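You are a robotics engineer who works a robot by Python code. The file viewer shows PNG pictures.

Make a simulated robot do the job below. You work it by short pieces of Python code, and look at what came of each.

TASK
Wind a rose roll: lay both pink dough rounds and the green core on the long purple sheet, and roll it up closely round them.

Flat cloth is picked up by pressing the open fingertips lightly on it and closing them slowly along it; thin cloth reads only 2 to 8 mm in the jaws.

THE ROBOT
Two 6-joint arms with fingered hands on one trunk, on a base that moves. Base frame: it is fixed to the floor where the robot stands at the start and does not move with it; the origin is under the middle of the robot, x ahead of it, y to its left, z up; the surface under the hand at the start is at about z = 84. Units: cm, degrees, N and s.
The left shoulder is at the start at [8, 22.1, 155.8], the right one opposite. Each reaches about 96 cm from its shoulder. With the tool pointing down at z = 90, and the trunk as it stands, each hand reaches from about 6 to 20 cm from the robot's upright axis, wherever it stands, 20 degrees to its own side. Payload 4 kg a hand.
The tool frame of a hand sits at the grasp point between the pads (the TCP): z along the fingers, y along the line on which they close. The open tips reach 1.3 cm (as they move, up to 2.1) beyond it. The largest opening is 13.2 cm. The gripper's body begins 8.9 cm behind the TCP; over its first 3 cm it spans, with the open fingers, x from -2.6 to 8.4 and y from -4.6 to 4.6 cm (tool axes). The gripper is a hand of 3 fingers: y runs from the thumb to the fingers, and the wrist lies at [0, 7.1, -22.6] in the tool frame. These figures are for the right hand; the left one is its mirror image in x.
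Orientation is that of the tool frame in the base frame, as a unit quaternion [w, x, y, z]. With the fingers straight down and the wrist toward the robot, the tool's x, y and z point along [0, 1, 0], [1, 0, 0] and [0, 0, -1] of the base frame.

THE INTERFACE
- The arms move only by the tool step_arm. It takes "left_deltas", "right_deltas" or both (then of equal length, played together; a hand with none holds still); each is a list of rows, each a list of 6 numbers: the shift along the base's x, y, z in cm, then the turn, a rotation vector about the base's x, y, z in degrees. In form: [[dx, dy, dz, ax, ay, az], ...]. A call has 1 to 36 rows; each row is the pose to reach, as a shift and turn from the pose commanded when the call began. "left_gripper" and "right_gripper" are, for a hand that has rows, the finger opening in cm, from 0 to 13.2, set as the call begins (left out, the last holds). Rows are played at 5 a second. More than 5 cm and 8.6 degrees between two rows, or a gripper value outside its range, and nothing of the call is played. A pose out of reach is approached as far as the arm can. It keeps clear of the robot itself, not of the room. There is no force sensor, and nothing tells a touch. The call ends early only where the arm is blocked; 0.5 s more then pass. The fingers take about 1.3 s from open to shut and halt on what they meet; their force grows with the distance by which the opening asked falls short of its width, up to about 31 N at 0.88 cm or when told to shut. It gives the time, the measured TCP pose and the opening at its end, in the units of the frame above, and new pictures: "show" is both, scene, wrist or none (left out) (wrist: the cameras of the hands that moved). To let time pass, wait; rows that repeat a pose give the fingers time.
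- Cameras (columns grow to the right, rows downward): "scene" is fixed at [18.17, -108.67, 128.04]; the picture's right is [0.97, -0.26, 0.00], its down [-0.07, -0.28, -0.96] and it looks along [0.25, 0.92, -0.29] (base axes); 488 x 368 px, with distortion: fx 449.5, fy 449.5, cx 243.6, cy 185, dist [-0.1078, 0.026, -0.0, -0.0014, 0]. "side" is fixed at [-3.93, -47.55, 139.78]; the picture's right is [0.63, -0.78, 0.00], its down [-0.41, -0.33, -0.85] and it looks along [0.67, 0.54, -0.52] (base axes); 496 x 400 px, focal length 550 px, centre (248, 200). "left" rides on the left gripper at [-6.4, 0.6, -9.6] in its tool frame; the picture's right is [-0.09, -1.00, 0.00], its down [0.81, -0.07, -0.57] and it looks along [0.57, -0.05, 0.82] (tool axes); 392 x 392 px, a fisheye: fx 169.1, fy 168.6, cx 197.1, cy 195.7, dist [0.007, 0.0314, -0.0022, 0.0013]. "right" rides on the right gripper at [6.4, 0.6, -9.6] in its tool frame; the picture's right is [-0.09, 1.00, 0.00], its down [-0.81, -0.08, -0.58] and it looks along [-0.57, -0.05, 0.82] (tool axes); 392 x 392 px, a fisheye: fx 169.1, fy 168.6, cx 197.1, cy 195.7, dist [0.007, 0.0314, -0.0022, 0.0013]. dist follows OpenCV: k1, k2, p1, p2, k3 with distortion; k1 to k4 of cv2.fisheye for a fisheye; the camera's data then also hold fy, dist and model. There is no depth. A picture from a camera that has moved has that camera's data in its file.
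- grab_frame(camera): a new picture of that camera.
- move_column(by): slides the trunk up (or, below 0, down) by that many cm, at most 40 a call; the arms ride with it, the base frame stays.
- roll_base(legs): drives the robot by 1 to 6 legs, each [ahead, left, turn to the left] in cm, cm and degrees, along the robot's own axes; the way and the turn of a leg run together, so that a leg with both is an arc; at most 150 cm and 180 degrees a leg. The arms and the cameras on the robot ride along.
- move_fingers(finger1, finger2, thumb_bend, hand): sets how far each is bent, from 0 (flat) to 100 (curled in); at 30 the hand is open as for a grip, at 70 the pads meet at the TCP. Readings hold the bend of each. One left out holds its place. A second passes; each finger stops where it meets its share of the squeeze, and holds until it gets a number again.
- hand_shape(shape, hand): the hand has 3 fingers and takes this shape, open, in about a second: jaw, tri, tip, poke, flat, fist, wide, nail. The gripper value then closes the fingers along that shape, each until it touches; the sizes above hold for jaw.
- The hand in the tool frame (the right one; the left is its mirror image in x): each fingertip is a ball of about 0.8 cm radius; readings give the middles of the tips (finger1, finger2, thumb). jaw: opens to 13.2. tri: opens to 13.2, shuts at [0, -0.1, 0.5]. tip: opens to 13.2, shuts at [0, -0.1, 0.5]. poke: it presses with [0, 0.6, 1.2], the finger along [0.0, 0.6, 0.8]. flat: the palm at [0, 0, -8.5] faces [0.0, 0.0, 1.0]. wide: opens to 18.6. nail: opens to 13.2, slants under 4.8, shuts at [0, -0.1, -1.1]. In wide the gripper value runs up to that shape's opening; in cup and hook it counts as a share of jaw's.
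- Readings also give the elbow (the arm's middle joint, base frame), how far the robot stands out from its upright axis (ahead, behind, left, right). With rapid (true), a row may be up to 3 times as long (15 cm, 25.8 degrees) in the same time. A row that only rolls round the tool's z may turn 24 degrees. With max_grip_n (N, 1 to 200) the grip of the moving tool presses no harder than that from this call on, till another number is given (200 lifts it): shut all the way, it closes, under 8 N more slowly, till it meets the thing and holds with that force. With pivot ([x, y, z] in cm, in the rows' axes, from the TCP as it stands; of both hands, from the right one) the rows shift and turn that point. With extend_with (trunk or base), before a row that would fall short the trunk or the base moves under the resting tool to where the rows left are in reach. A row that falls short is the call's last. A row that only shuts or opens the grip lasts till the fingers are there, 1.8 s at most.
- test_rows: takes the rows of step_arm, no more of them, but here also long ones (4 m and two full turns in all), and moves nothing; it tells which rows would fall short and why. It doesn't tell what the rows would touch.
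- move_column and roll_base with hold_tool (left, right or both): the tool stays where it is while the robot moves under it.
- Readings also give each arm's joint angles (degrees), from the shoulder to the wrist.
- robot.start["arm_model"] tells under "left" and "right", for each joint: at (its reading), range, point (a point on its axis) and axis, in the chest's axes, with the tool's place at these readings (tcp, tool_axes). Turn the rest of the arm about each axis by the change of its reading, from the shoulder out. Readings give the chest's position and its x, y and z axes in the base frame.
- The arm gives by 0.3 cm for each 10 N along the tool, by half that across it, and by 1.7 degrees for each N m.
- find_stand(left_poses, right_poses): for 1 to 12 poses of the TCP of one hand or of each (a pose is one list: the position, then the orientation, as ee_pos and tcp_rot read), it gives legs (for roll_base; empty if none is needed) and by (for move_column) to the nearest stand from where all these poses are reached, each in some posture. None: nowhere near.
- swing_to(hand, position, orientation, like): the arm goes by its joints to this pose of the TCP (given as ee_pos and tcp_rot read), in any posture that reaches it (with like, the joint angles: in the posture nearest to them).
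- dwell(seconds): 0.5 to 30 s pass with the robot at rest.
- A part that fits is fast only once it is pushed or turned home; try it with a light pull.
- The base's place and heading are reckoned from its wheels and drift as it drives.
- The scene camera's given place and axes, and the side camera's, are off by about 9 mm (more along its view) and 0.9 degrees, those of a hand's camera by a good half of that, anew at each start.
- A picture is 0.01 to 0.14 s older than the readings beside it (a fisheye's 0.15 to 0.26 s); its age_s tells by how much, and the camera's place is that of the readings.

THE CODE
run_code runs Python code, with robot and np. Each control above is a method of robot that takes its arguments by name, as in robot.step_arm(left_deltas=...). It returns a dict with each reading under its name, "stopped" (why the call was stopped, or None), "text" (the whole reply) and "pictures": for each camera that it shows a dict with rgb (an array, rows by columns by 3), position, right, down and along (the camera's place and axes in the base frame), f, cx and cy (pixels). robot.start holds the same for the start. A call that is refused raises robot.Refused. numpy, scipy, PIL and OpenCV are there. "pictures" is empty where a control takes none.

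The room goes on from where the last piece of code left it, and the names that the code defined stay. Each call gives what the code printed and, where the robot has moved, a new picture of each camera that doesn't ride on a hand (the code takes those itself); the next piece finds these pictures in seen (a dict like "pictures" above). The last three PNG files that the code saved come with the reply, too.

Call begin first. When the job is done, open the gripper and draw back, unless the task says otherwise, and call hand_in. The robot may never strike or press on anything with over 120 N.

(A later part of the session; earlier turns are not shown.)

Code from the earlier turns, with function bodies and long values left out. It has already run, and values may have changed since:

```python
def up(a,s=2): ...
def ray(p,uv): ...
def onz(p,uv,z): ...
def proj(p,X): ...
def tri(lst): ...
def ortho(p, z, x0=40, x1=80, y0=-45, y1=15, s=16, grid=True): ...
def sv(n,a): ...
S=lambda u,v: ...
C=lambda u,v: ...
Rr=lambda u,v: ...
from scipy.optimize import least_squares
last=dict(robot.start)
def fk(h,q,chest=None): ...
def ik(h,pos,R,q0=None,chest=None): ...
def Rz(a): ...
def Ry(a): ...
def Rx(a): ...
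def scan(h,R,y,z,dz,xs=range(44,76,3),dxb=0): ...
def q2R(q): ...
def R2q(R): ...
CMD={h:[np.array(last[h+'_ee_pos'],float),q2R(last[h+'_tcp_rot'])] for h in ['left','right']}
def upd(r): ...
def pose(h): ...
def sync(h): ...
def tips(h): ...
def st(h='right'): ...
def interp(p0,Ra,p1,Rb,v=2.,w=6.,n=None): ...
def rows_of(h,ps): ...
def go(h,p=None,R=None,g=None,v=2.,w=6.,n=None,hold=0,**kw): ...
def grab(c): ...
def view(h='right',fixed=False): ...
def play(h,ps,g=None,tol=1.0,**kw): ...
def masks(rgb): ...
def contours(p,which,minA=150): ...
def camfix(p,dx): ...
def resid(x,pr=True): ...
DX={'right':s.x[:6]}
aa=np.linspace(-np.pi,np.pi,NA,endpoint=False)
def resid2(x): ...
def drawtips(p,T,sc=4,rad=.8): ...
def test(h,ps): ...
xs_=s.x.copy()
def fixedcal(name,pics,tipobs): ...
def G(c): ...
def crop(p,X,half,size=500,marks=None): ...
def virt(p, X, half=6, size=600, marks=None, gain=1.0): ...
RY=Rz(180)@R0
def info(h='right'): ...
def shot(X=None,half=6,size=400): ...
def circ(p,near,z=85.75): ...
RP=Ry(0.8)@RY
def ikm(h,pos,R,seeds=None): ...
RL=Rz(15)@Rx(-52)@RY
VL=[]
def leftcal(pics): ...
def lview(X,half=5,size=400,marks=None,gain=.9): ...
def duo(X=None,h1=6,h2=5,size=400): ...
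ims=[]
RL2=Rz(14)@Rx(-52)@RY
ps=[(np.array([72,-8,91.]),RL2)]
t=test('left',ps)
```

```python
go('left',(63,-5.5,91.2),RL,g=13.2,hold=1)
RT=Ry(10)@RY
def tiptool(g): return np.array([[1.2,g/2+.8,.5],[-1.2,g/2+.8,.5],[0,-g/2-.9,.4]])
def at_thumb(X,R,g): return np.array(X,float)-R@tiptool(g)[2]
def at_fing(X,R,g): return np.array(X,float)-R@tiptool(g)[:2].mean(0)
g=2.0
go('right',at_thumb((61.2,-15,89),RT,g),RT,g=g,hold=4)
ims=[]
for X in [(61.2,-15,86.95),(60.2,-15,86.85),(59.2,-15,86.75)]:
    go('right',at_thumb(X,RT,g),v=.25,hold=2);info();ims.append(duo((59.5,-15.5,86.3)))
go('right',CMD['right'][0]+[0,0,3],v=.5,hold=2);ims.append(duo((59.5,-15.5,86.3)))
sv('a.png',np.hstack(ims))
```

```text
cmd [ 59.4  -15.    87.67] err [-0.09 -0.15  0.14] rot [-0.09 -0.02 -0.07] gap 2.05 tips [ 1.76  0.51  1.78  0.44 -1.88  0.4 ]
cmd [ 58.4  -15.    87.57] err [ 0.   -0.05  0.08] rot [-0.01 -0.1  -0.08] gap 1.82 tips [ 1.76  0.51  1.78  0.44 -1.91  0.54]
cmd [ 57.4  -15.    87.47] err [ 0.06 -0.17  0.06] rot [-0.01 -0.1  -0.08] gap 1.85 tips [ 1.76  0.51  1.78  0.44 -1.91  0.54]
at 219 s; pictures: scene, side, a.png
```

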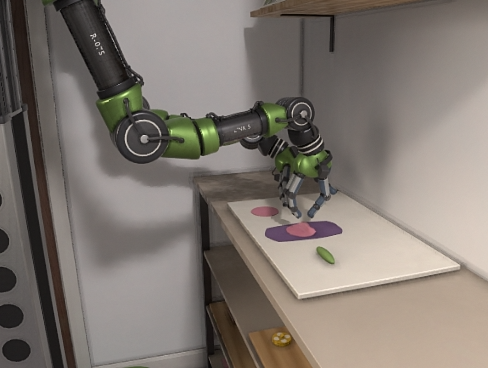

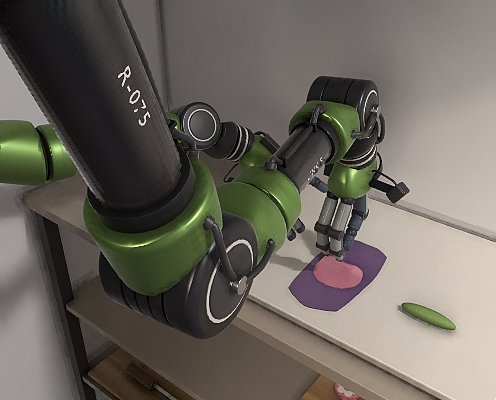

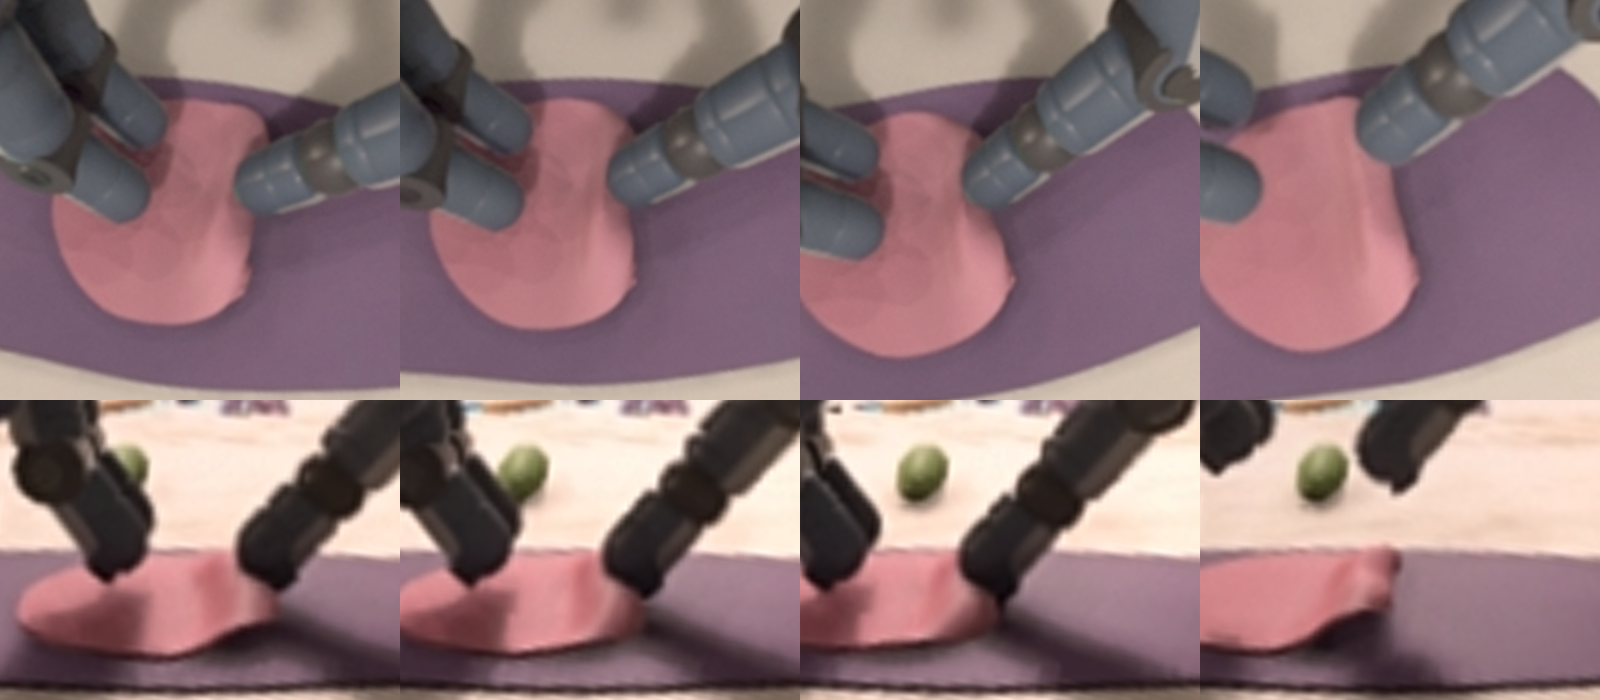

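```python
go('right',(57,-16,92),RY,g=9,hold=4)
pr=G('right');im1=ortho(pr,85.9,46,70,-24,-7,s=28)
c=contours(pr,1);X=[onz(pr,k,86.0) for k in c];X=[x for x in X if x[:,1].mean()<-8][0];print(X.min(0),X.max(0))
yc=(X[:,1].min()+X[:,1].max())/2;xn=X[:,0].min()
RF=Ry(-14)@RY;g=3.
go('right',at_fing((xn+2.6,yc,89),RF,g),RF,g=g,hold=4)
go('right',at_fing((xn+2.6,yc,86.68),RF,g),v=.3,hold=2);info();ims=[duo((58,-15.5,86.3))]
go('right',at_fing((xn+2.6+1.8,(yc-15.5)/2,86.68),RF,g),v=.25,hold=2);info();ims.append(duo((58,-15.5,86.3)))
go('right',at_fing((56.8+2.6,-15.5,86.68),RF,g),v=.25,hold=2);info();ims.append(duo((58,-15.5,86.3)))
go('right',CMD['right'][0]+[0,0,3],v=.5,hold=1)
go('right',(58,-16,92),RY,g=9,hold=4);ims.append(duo((58,-15.5,86.3)))
sv('a.png',np.hstack(ims));sv('b.png',np.hstack([im1,ortho(G('right'),85.9,46,70,-24,-7,s=28)]))
```

```text
[ 53.07 -19.41  86.  ] [ 59.69 -11.18  86.  ]
cmd [ 57.78 -15.29  87.72] err [ 0.09 -0.04 -0.06] rot [-0.04  0.19  0.32] gap 2.83 tips [ 2.28  0.6   2.28  0.6  -2.39  0.44]
cmd [ 59.58 -15.4   87.72] err [ 0.02 -0.01  0.06] rot [0.06 0.43 0.17] gap 2.95 tips [ 2.18  0.5   2.28  0.6  -2.39  0.44]
cmd [ 61.51 -15.5   87.72] err [ 0.05 -0.11 -0.11] rot [0.06 0.43 0.17] gap 3.02 tips [ 2.27  0.47  2.41  0.47 -2.39  0.44]
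at 233 s; pictures: scene, side, a.png, b.png
```

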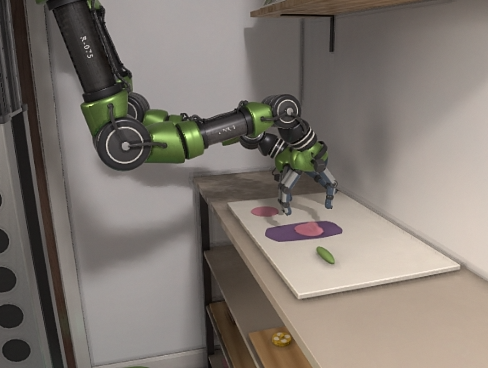

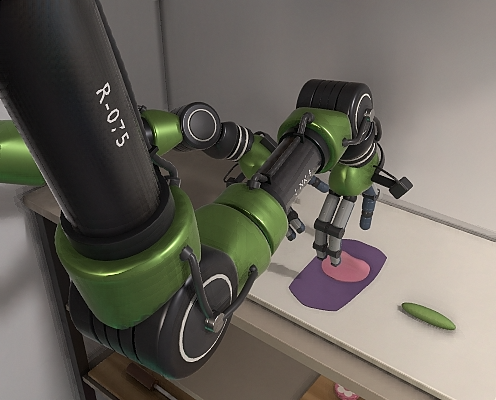

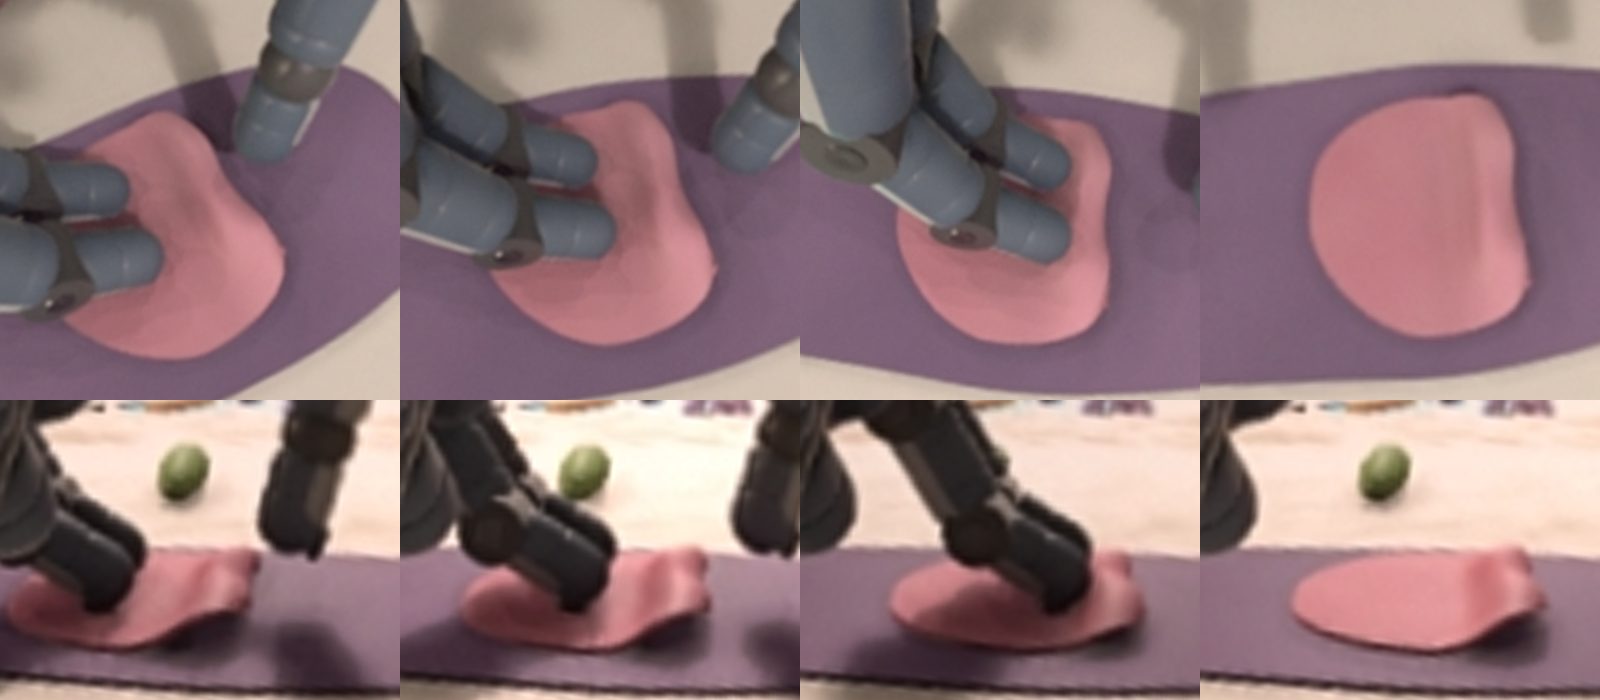

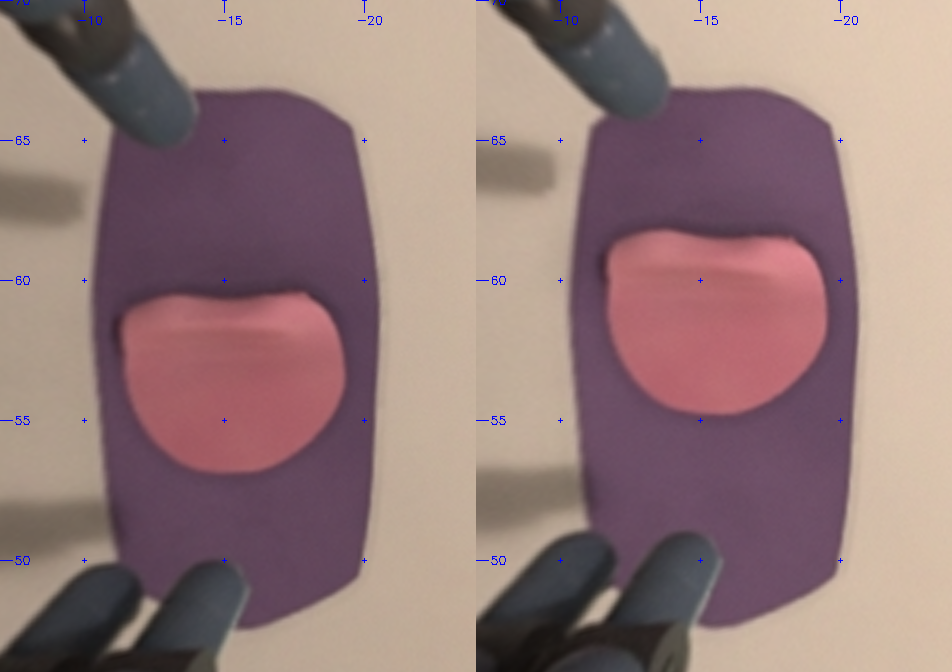

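```python
g=3.
go('right',at_fing((57.4,-15.6,89),RF,g),RF,g=g,hold=4)
go('right',at_fing((57.4,-15.6,86.6),RF,g),v=.3,hold=2);info()
go('right',at_fing((58.6,-15.6,86.6),RF,g),v=.2,hold=2);info()
go('right',CMD['right'][0]+[0,0,3],v=.5,hold=1)
go('right',(58,-16,92),RY,g=9,hold=4)
sv('b.png',ortho(G('right'),85.9,46,70,-24,-7,s=28))
ps=[(np.array([58,4,93.]),RL),(np.array([53,11,91.]),Rz(20)@Rx(-52)@RY)]
t=test('left',ps);print(t)
if 'every row' in t:
    for p,R in ps: go('left',p,R)
    st('left')
    ps=[(np.array([52.6,0,91.]),RY),(np.array([52.6,.5,87.]),RY),(np.array([46,.5,87.]),RY),(np.array([43,.5,86.]),Ry(-20)@RY)]
    print(test('right',ps))
```

```text
cmd [ 59.51 -15.6   87.64] err [-0.05  0.08 -0.02] rot [0.16 0.19 0.02] gap 2.92 tips [ 2.17  0.5   2.1   0.53 -2.47  0.44]
cmd [ 60.71 -15.6   87.64] err [ 0.1  0.  -0. ] rot [0.32 0.19 0.04] gap 3.04 tips [ 2.17  0.5   2.23  0.52 -2.47  0.44]
every row is in reach
left fingertips at the last pose, as now bent (base frame): [[45.9, 8.7, 89.6], [46.4, 7.3, 91.4], [60.2, 13.1, 90.5]]
left t 246.7 pos [53.   10.63 90.78] err [ 0.   -0.37 -0.22] roterr [ 0.02  0.36 -0.33] gap 13.22 bend [30.0, 30.0, 26.0] q [   5.   -8.    0.   96.   44.  -38. -169.]
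   tips [45.97  8.56 89.59] [46.43  7.04 91.4 ] [60.16 12.89 90.54]
every row is in reach
right fingertips at the last pose, as now bent (base frame): [[38.2, -0.7, 83.7], [38.2, 1.7, 83.7], [48.2, 0.5, 87.5]]
at 247 s; pictures: scene, side, b.png
```

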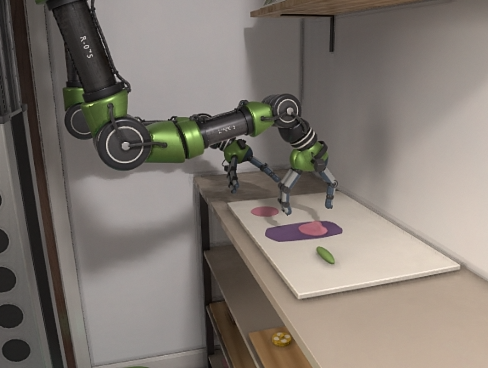

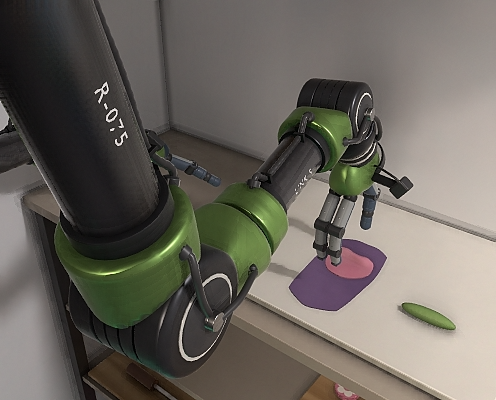

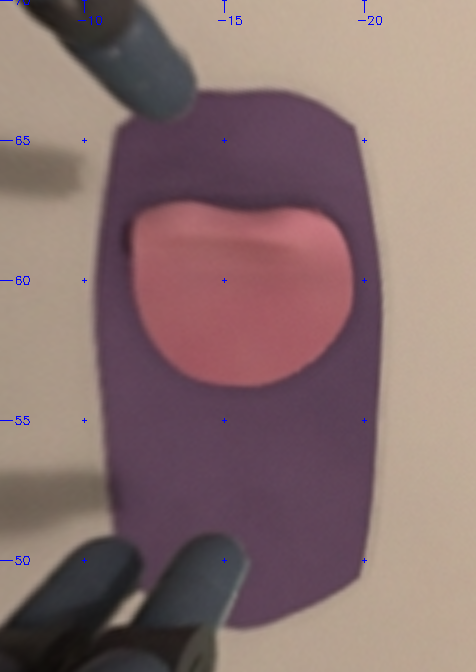

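```python
go('right',(52,-0.5,92),RY,g=9,hold=3)
pr=G('right');c=circ(pr,[52.6,.5]);print(c)
sv('b.png',ortho(pr,85.6,38,60,-10,12,s=28))
g=3.
go('right',at_fing((c[0]+.3,c[1],89),RF,g),RF,g=g,hold=4)
go('right',at_fing((c[0]+.3,c[1],86.45),RF,g),v=.3,hold=2);info()
ims=[duo((49,.5,86))]
go('right',at_fing((c[0]+.3-3,c[1],86.45),RF,g),v=.25,hold=2);info();ims.append(duo((49,.5,86)))
go('right',CMD['right'][0]+[0,0,2],v=.5,hold=1)
go('right',(49,-.5,91),RY,g=9,hold=4);ims.append(duo((49,.5,86)))
pr=G('right');c=circ(pr,[50,.5]);print(c)
sv('a.png',np.hstack(ims))
```

```text
[52.66  0.41  3.77]
cmd [55.07  0.41 87.49] err [-0.02 -0.03  0.01] rot [0.04 0.11 0.33] gap 2.89 tips [ 2.32  0.62  2.36  0.56 -2.4   0.43]
cmd [52.07  0.41 87.49] err [ 0.05 -0.05  0.04] rot [0.04 0.11 0.33] gap 2.92 tips [ 2.33  0.46  2.36  0.56 -2.4   0.43]
[51.53  0.51  3.79]
at 260 s; pictures: scene, side, b.png, a.png
```

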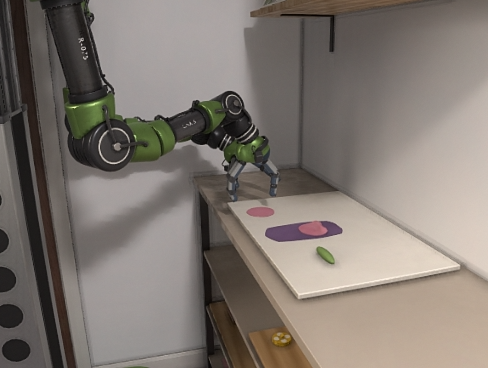

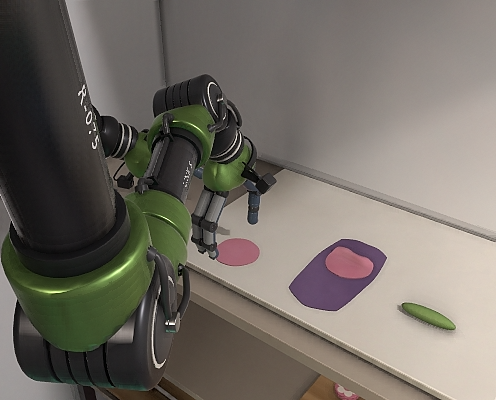

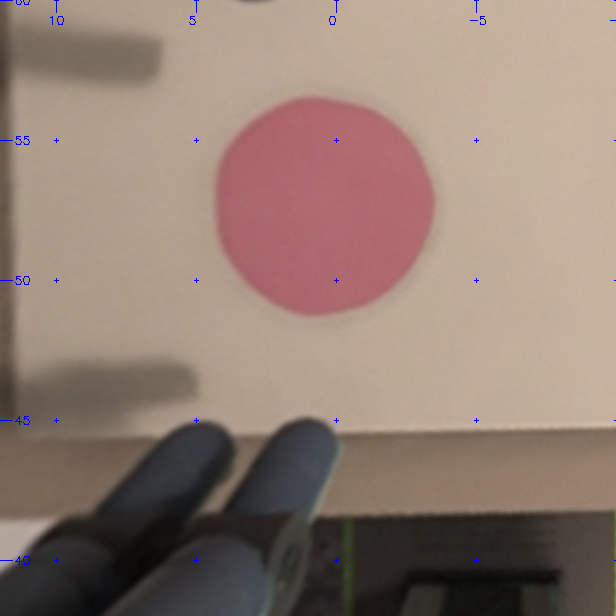

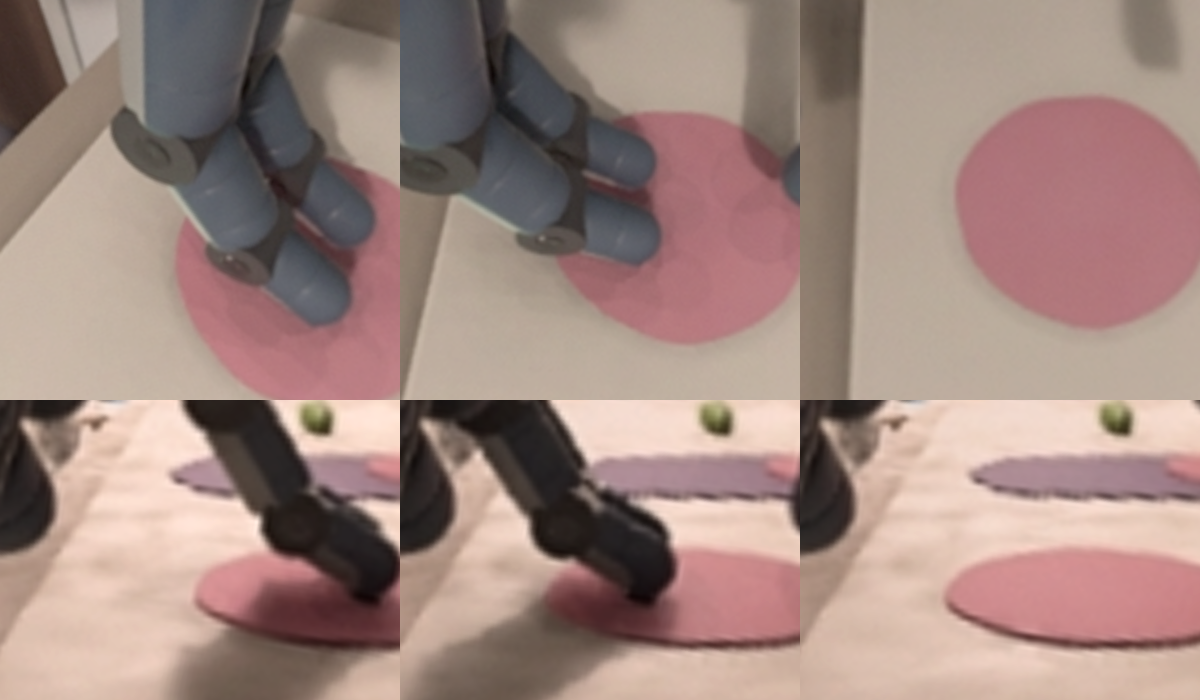

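```python
g=3.
def drag(x0,y0,x1,y1,z,g=3.):
    go('right',at_fing((x0,y0,88.5),RF,g),RF,g=g,hold=4)
    go('right',at_fing((x0,y0,z),RF,g),v=.3,hold=2);info()
    go('right',at_fing((x1,y1,z),RF,g),v=.25,hold=2);info()
    go('right',CMD['right'][0]+[0,0,2],v=.5,hold=1)
drag(c[0]+.6,c[1],c[0]+.6-4.6,c[1],86.28)
go('right',(47.5,-.5,91),RY,g=10,hold=4)
pr=G('right');c=circ(pr,[47.5,.5]);print(c)
sv('b.png',ortho(pr,85.6,38,60,-10,12,s=28))
ps=[(np.array([48.5,10,90.5]),Rz(22)@Rx(-52)@RY)]
t=test('left',ps);print(t)
if 'every row' in t: go('left',*ps[0],hold=3)
sv('a.png',lview((45,.5,86),6,700))
```

```text
cmd [54.24  0.51 87.32] err [-0.   -0.05 -0.1 ] rot [-0.16  0.35 -0.02] gap 3.07 tips [ 2.33  0.5   2.23  0.54 -2.46  0.46]
cmd [49.64  0.51 87.32] err [ 0.03 -0.02  0.16] rot [-0.08  0.43 -0.01] gap 3.0 tips [ 2.33  0.5   2.23  0.54 -2.46  0.46]
[46.82  0.53  3.81]
every row is in reach
left fingertips at the last pose, as now bent (base frame): [[41.5, 7.5, 89.1], [42.1, 6.1, 90.9], [55.6, 12.4, 90.0]]
at 272 s; pictures: scene, side, b.png, a.png
```

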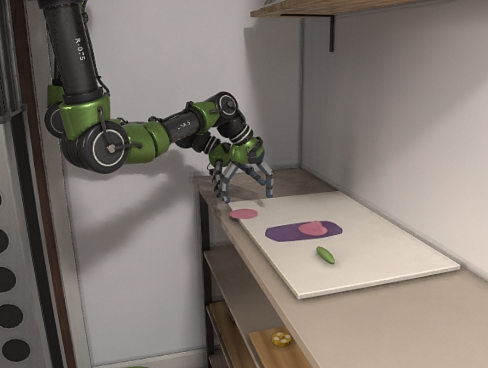

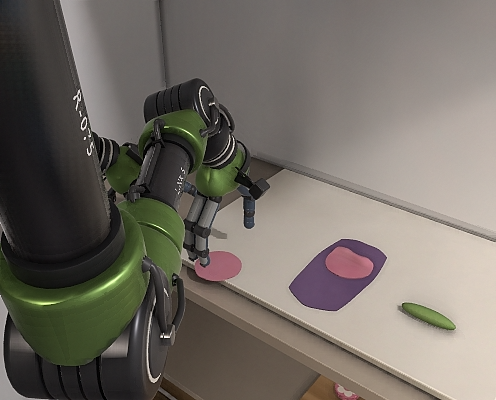

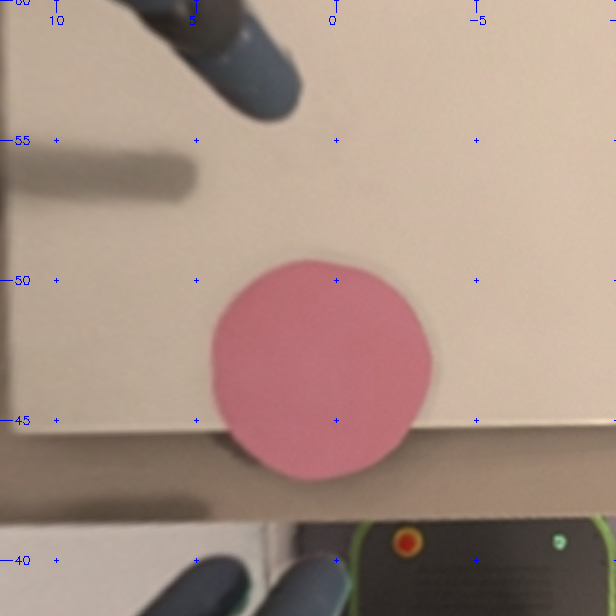

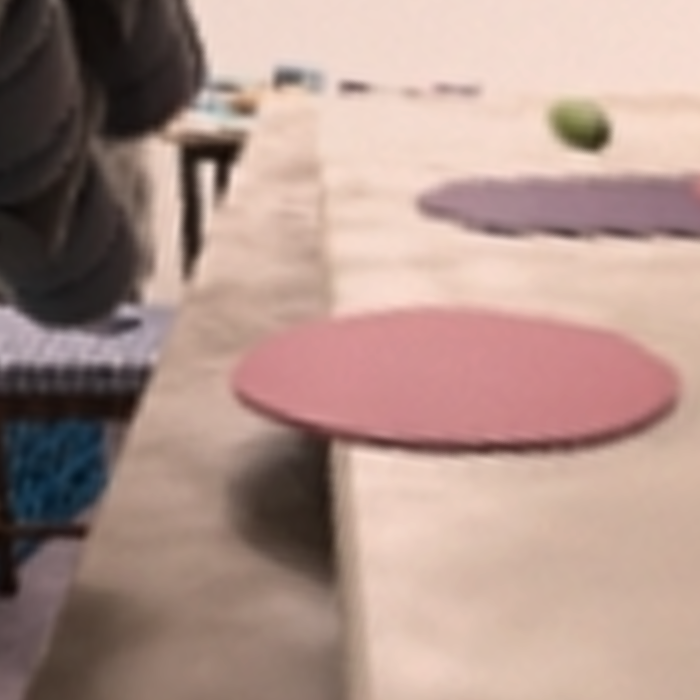

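```python
R35=Ry(-35)@RY;g=2.5;yc=.6
ps=[(at_fing((41.6,yc,89),R35,g),R35),(at_fing((41.6,yc,85),R35,g),R35),(at_fing((43.5,yc,85),R35,g),R35),(at_fing((46,yc,93),R35,g),R35),(at_fing((52,-15.5,93),R35,g),R35),(at_fing((52,-15.5,87),R35,g),R35)]
t=test('right',ps);print(t)
print([ik('right',p,R,last['right_joint angles'])[0].round(0) for p,R in ps])
```

```text
every row is in reach
right fingertips at the last pose, as now bent (base frame): [[49.0, -16.7, 84.8], [49.0, -14.3, 84.8], [58.5, -15.5, 91.6]]
[array([-54., -15.,   0., 102., -73., -54., -97.]), array([-54., -14.,   0.,  94., -78., -53., -89.]), array([-51., -12.,   0.,  93., -78., -50., -90.]), array([ -47.,  -11.,    0.,  106.,  -66.,  -51., -109.]), array([ -13.,  -16.,    0.,  110.,  -35.,  -23., -143.]), array([ -14.,  -15.,    0.,   99.,  -55.,  -16., -122.])]
at 272 s; pictures: scene, side
```

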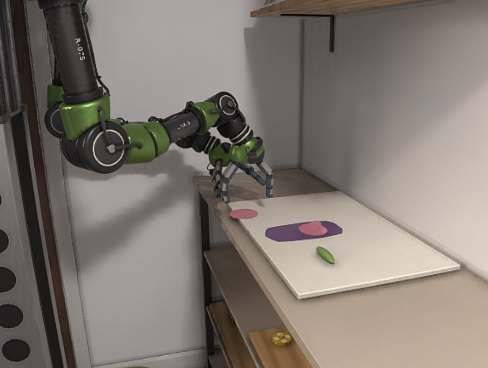

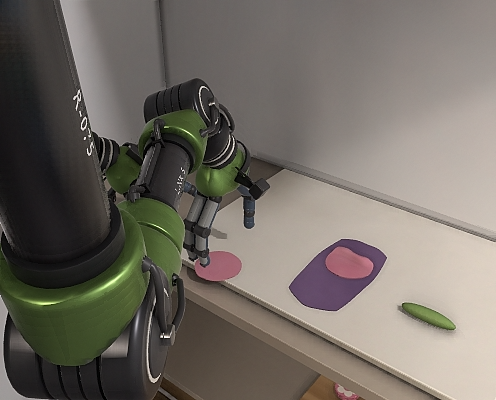

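```python
go('left',(48.5,12,90.5))
go('right',g=2.5,hold=3)
go('right',at_fing((41.6,yc,89),R35,g),R35,v=1.5,w=5,hold=2);st()
go('right',at_fing((41.6,yc,86),R35,g),v=.7,hold=2);info()
for z in np.arange(85.6,84.5,-.15):
    go('right',at_fing((41.6,yc,z),R35,g),hold=2);T=tips('right');e=pose('right')[0][2]-CMD['right'][0][2]
    print(round(z,2),T[:,2],round(e,2),last['right_finger_gap'])
    if T[:2,2].mean()-z>.17: break
sv('a.png',np.hstack([shot((44,.5,86),5,600),lview((44,.5,86),5,600)]))
```

```text
right t 277.4 pos [42.91  0.6  90.7 ] err [-0.08  0.    0.11] roterr [-0.12  0.1   0.39] gap 2.45 bend [62.0, 62.0, 62.0] q [-54. -15.   0. 102. -74. -55. -97.]
   tips [41.54 -0.65 89.12] [41.43  1.82 89.07] [44.91  0.68 91.63]
cmd [42.99  0.6  87.59] err [ 0.09 -0.13  0.1 ] rot [-0.04  0.18  0.41] gap 2.45 tips [ 2.04  0.51  2.14  0.49 -2.17  0.38]
85.6 [85.69 85.64 88.2 ] 0.08 2.45
85.45 [85.57 85.52 88.08] 0.11 2.45
85.3 [85.47 85.42 87.98] 0.16 2.45
85.15 [85.25 85.2  87.76] 0.09 2.45
85.0 [85.09 85.04 87.6 ] 0.08 2.45
84.85 [84.89 84.82 87.4 ] 0.03 2.45
84.7 [84.81 84.84 87.33] 0.11 2.45
84.55 [84.63 84.66 87.16] 0.08 2.57
at 285 s; pictures: scene, side, a.png
```

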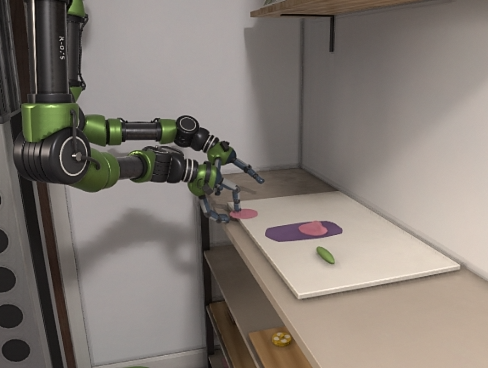

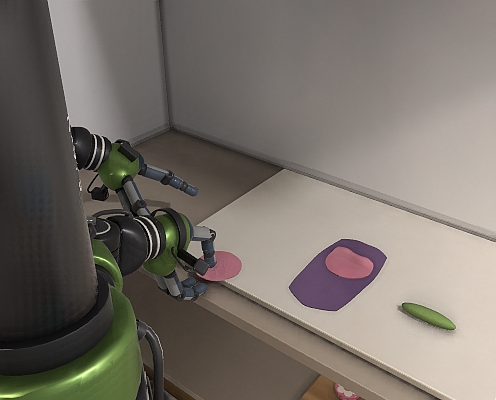

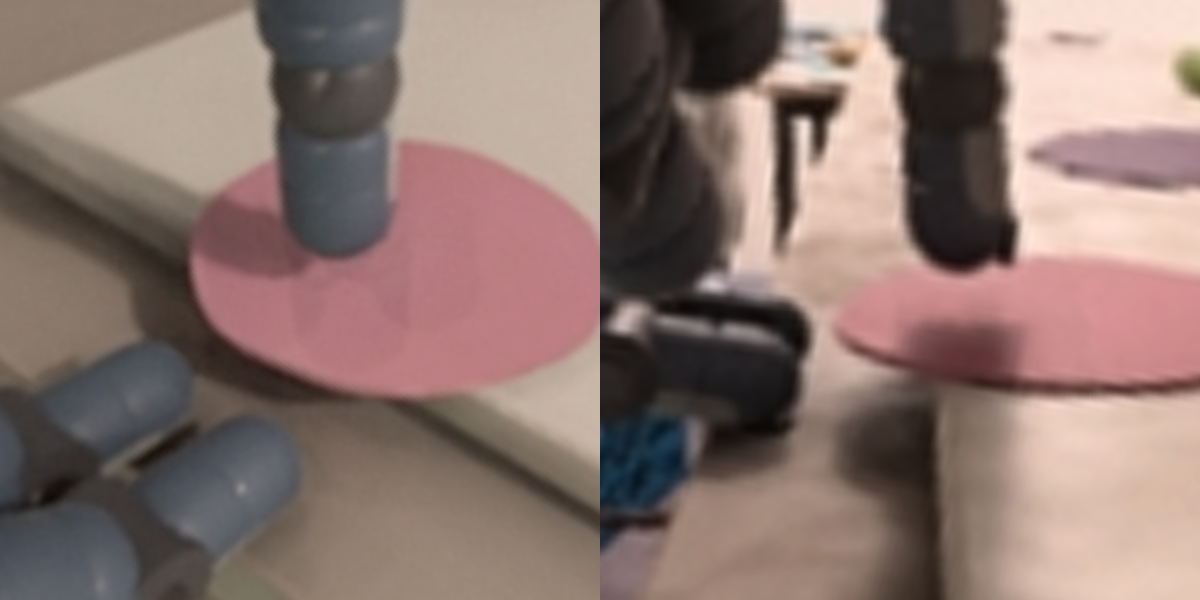

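```python
def duo2(X,h=4.5,size=400): return np.vstack([shot(np.array(X,float),h,size),lview(np.array(X,float),h,size)])
ims=[]
go('right',at_fing((43.4,yc,84.68),R35,2.5),v=.4,hold=2);ims.append(duo2((44.5,.5,86)))
go('right',at_fing((43.45,yc,85.15),R35,1.6),v=.3,hold=0);go('right',g=1.6,hold=2,max_grip_n=5);info();ims.append(duo2((44.5,.5,86)))
go('right',at_fing((43.6,yc,85.6),R35,.8),v=.3,hold=0);go('right',g=.8,hold=2);info();ims.append(duo2((44.5,.5,86)))
go('right',at_fing((43.7,yc,85.9),R35,.2),v=.3,hold=0);go('right',g=0,hold=4);info();ims.append(duo2((44.5,.5,86)))
sv('a.png',np.hstack(ims))
```

```text
cmd [44.47  0.6  86.48] err [-0.08  0.02  0.13] rot [-0.07  0.1   0.23] gap 1.49 tips [ 1.61  0.55  1.56  0.47 -1.72  0.42]
cmd [44.3  0.6 86.7] err [-0.05  0.    0.12] rot [-0.07  0.1   0.23] gap 0.79 tips [ 1.25  0.54  1.19  0.47 -1.32  0.44]
cmd [44.15  0.6  86.83] err [-0.1   0.09  0.04] rot [-0.07  0.1   0.23] gap 0.01 tips [ 0.64  0.69  0.62  0.8  -0.64  0.52]
at 294 s; pictures: scene, side, a.png
```

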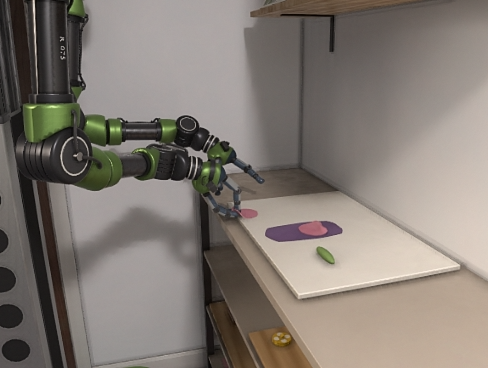

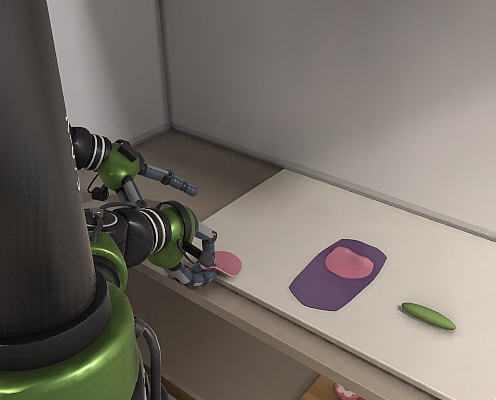

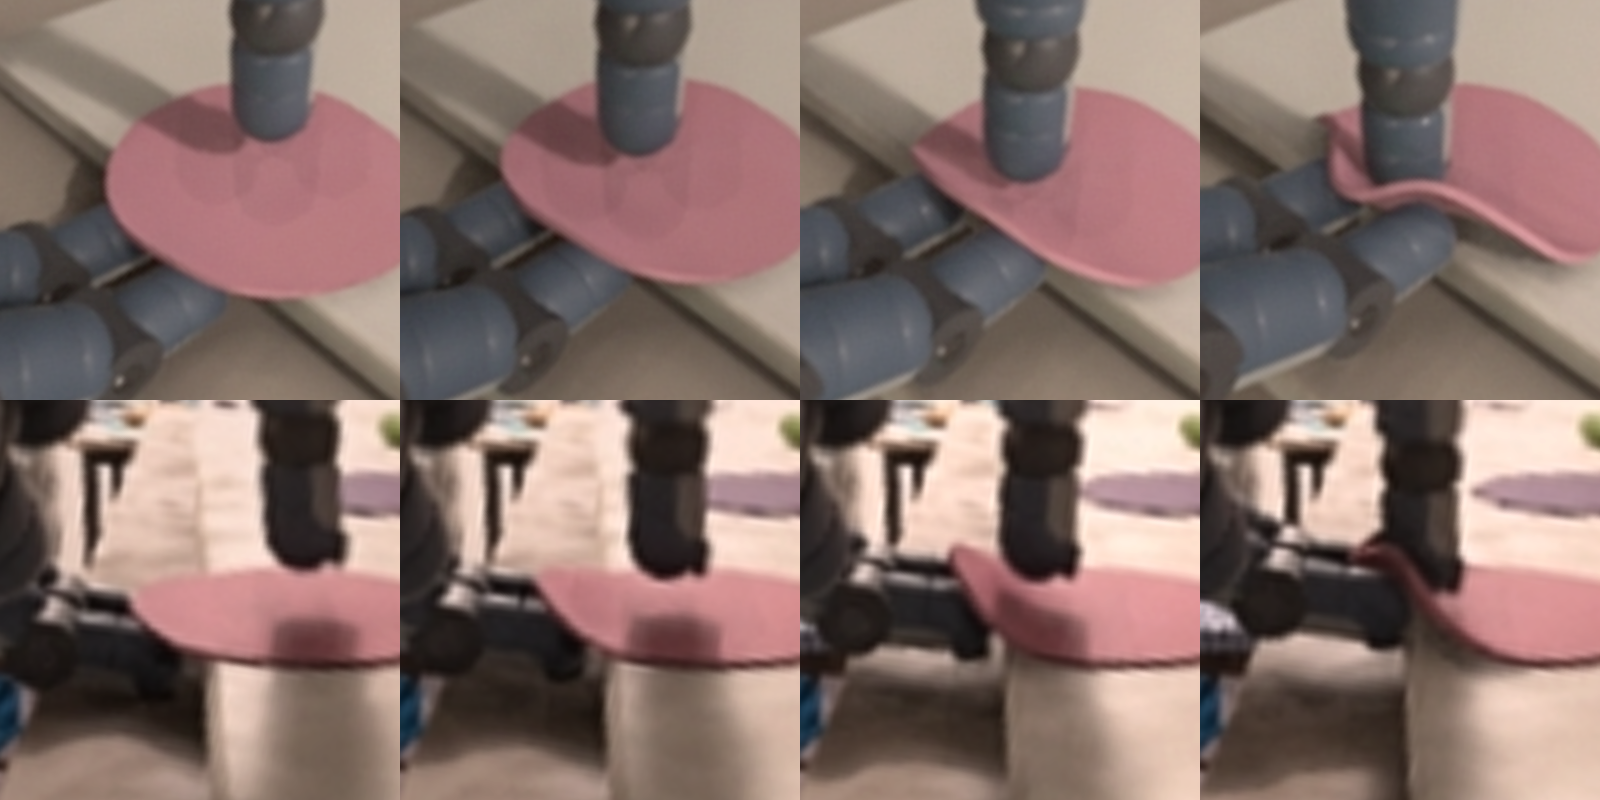

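```python
go('right',(45.5,.6,90),v=.6,hold=1)
ims=[duo2((46,.5,88),6)]
go('right',(48,.6,95),v=.8,hold=2);info();ims.append(duo2((48,.5,91),6))
go('right',(55.5,-15.5,95),v=1.2,hold=3);info()
go('left',(57,-3.5,91.2),RL,hold=2)
ims.append(duo2((57,-15.5,90),7))
sv('a.png',np.hstack(ims))
```

```text
cmd [48.   0.6 95. ] err [-0.02 -0.17 -0.15] rot [-0.1   0.28  0.31] gap 0.01 tips [ 0.64  0.69  0.7   0.81 -0.63  0.58]
cmd [ 55.5 -15.5  95. ] err [-0.04  0.06  0.02] rot [-0.15 -0.08 -0.05] gap 0.01 tips [ 0.64  0.69  0.7   0.81 -0.63  0.58]
at 308 s; pictures: scene, side, a.png
```

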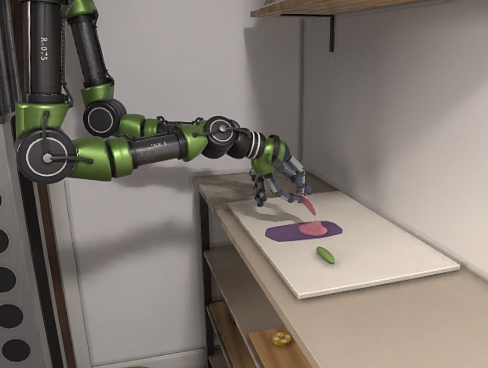

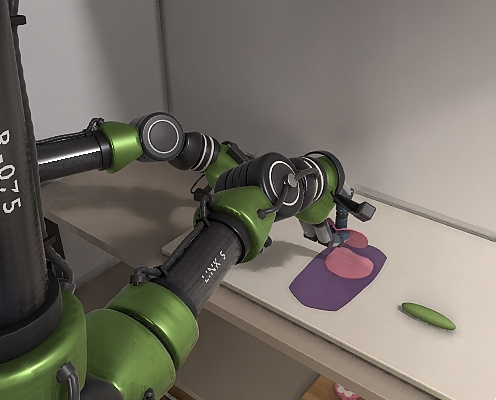

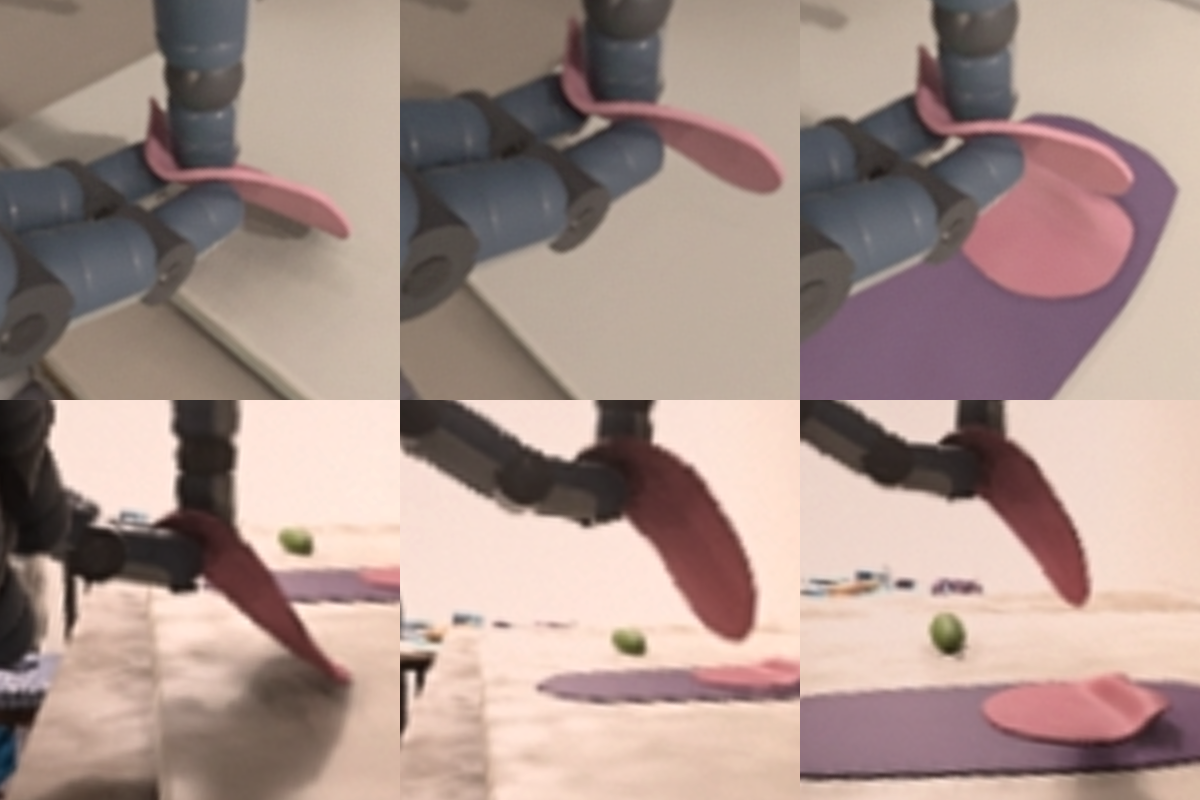

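```python
ims=[]
for p in [(54.3,-15.45,91.5),(53.2,-15.45,90),(52.4,-15.45,88.8),(52.0,-15.45,87.9)]:
    go('right',p,v=.4,hold=2);ims.append(duo2((55,-15.5,87),6))
info();print(tips('right'))
sv('a.png',np.hstack(ims))
sv('b.png',ortho(G('right'),86,46,70,-24,-7,s=28))
```

```text
cmd [ 52.   -15.45  87.9 ] err [-0.04 -0.23 -0.08] rot [-0.15 -0.08 -0.05] gap 0.01 tips [ 0.64  0.69  0.7   0.81 -0.63  0.58]
[[ 51.83 -16.9   86.89]
 [ 51.85 -14.47  86.75]
 [ 52.81 -15.74  87.71]]
at 314 s; pictures: scene, side, a.png, b.png
```

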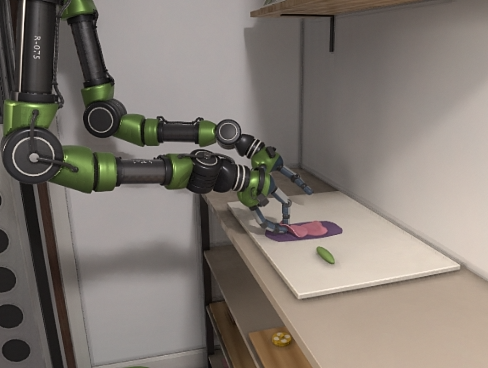

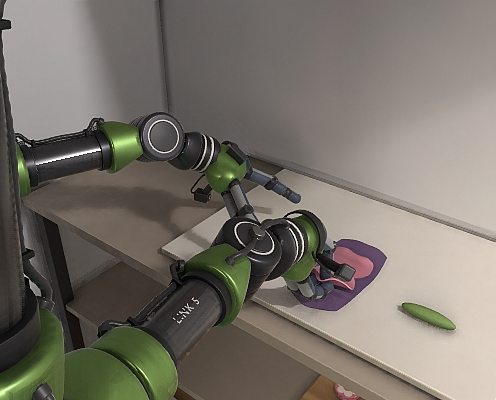

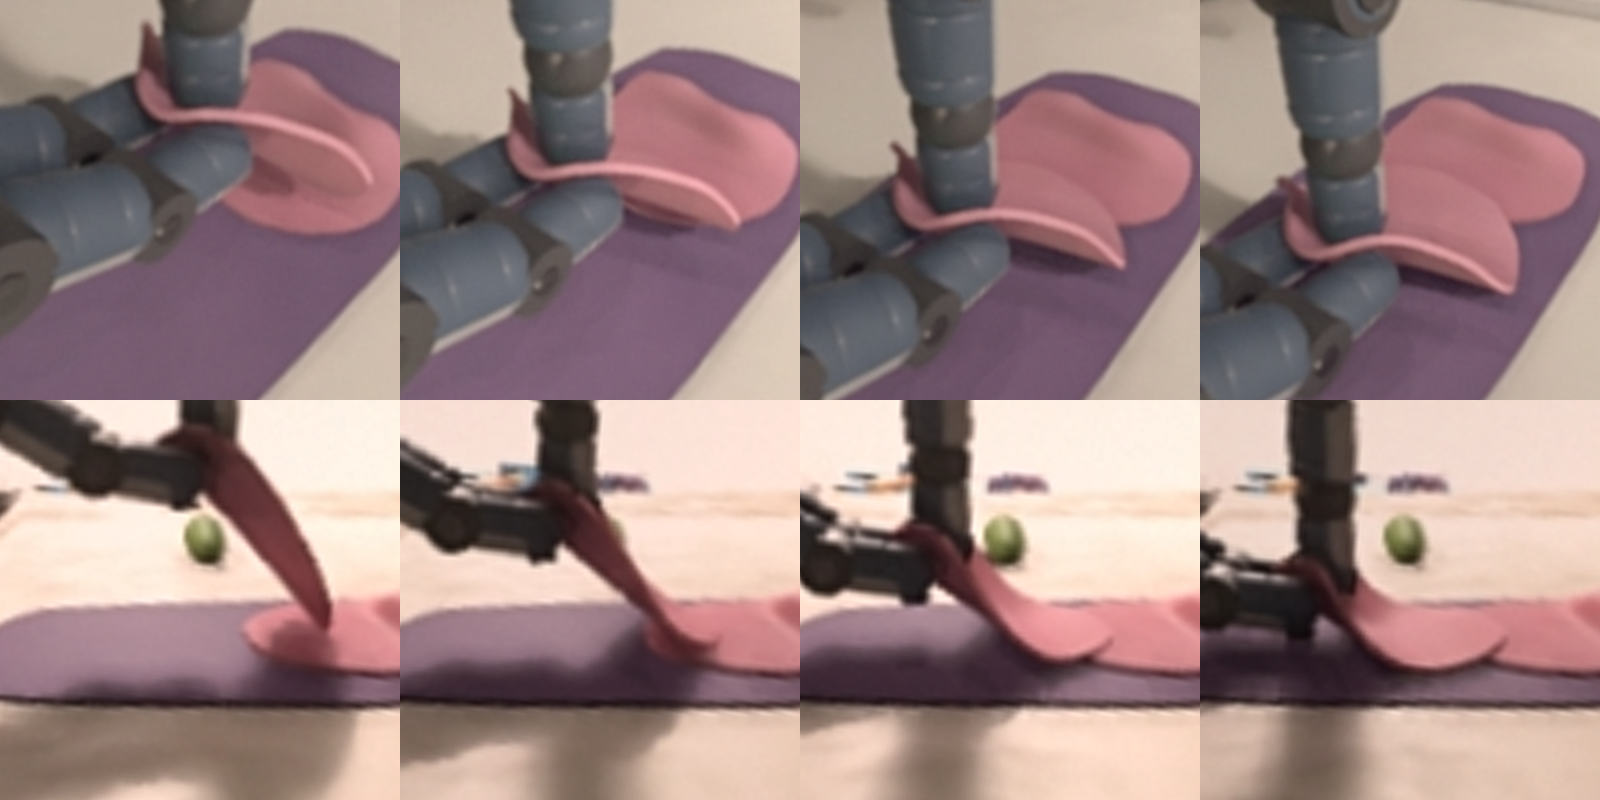

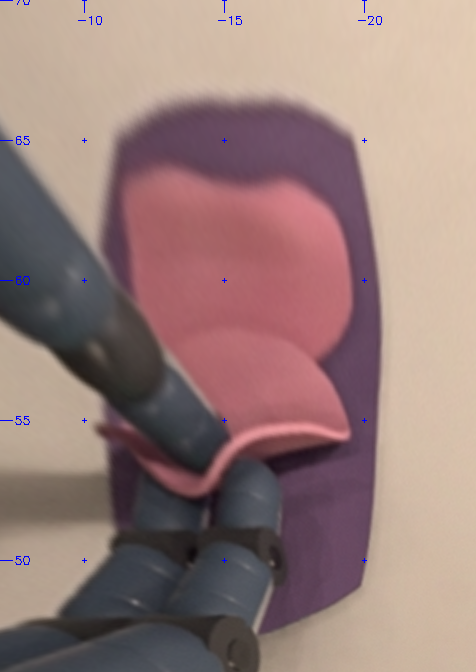

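```python
ims=[]
go('right',at_fing((51.4,-15.5,86.95),R35,1.0),g=1.0,n=1,hold=2);info();ims.append(duo2((53,-15.5,87),5))
go('right',at_fing((50.8,-15.5,87.0),R35,2.2),g=2.2,n=1,hold=2);info();ims.append(duo2((53,-15.5,87),5))
go('right',at_fing((49,-15.5,87.0),R35,2.2),v=.4,hold=2);info();ims.append(duo2((53,-15.5,87),5))
go('right',at_fing((48.5,-15.5,91.0),R35,2.2),v=.8,hold=1)
go('right',(55,-17,93),Rz(-12)@Ry(-10)@RY,g=9,hold=3);ims.append(duo2((54,-15.5,87),6))
sv('a.png',np.hstack(ims))
sv('b.png',ortho(G('right'),86,44,70,-37,-7,s=28))
```

```text
cmd [ 52.18 -15.5   88.11] err [-0.12 -0.02  0.04] rot [-0.15 -0.08 -0.05] gap 0.99 tips [ 1.3   0.49  1.29  0.45 -1.4   0.41]
cmd [ 52.07 -15.5   88.5 ] err [ 0.   -0.02 -0.01] rot [-0.15 -0.08 -0.05] gap 2.12 tips [ 1.92  0.53  1.82  0.52 -2.02  0.42]
cmd [ 50.27 -15.5   88.5 ] err [ 0.02 -0.21 -0.01] rot [-0.15 -0.08 -0.05] gap 2.12 tips [ 1.92  0.53  1.82  0.52 -2.02  0.42]
at 322 s; pictures: scene, side, a.png, b.png
```

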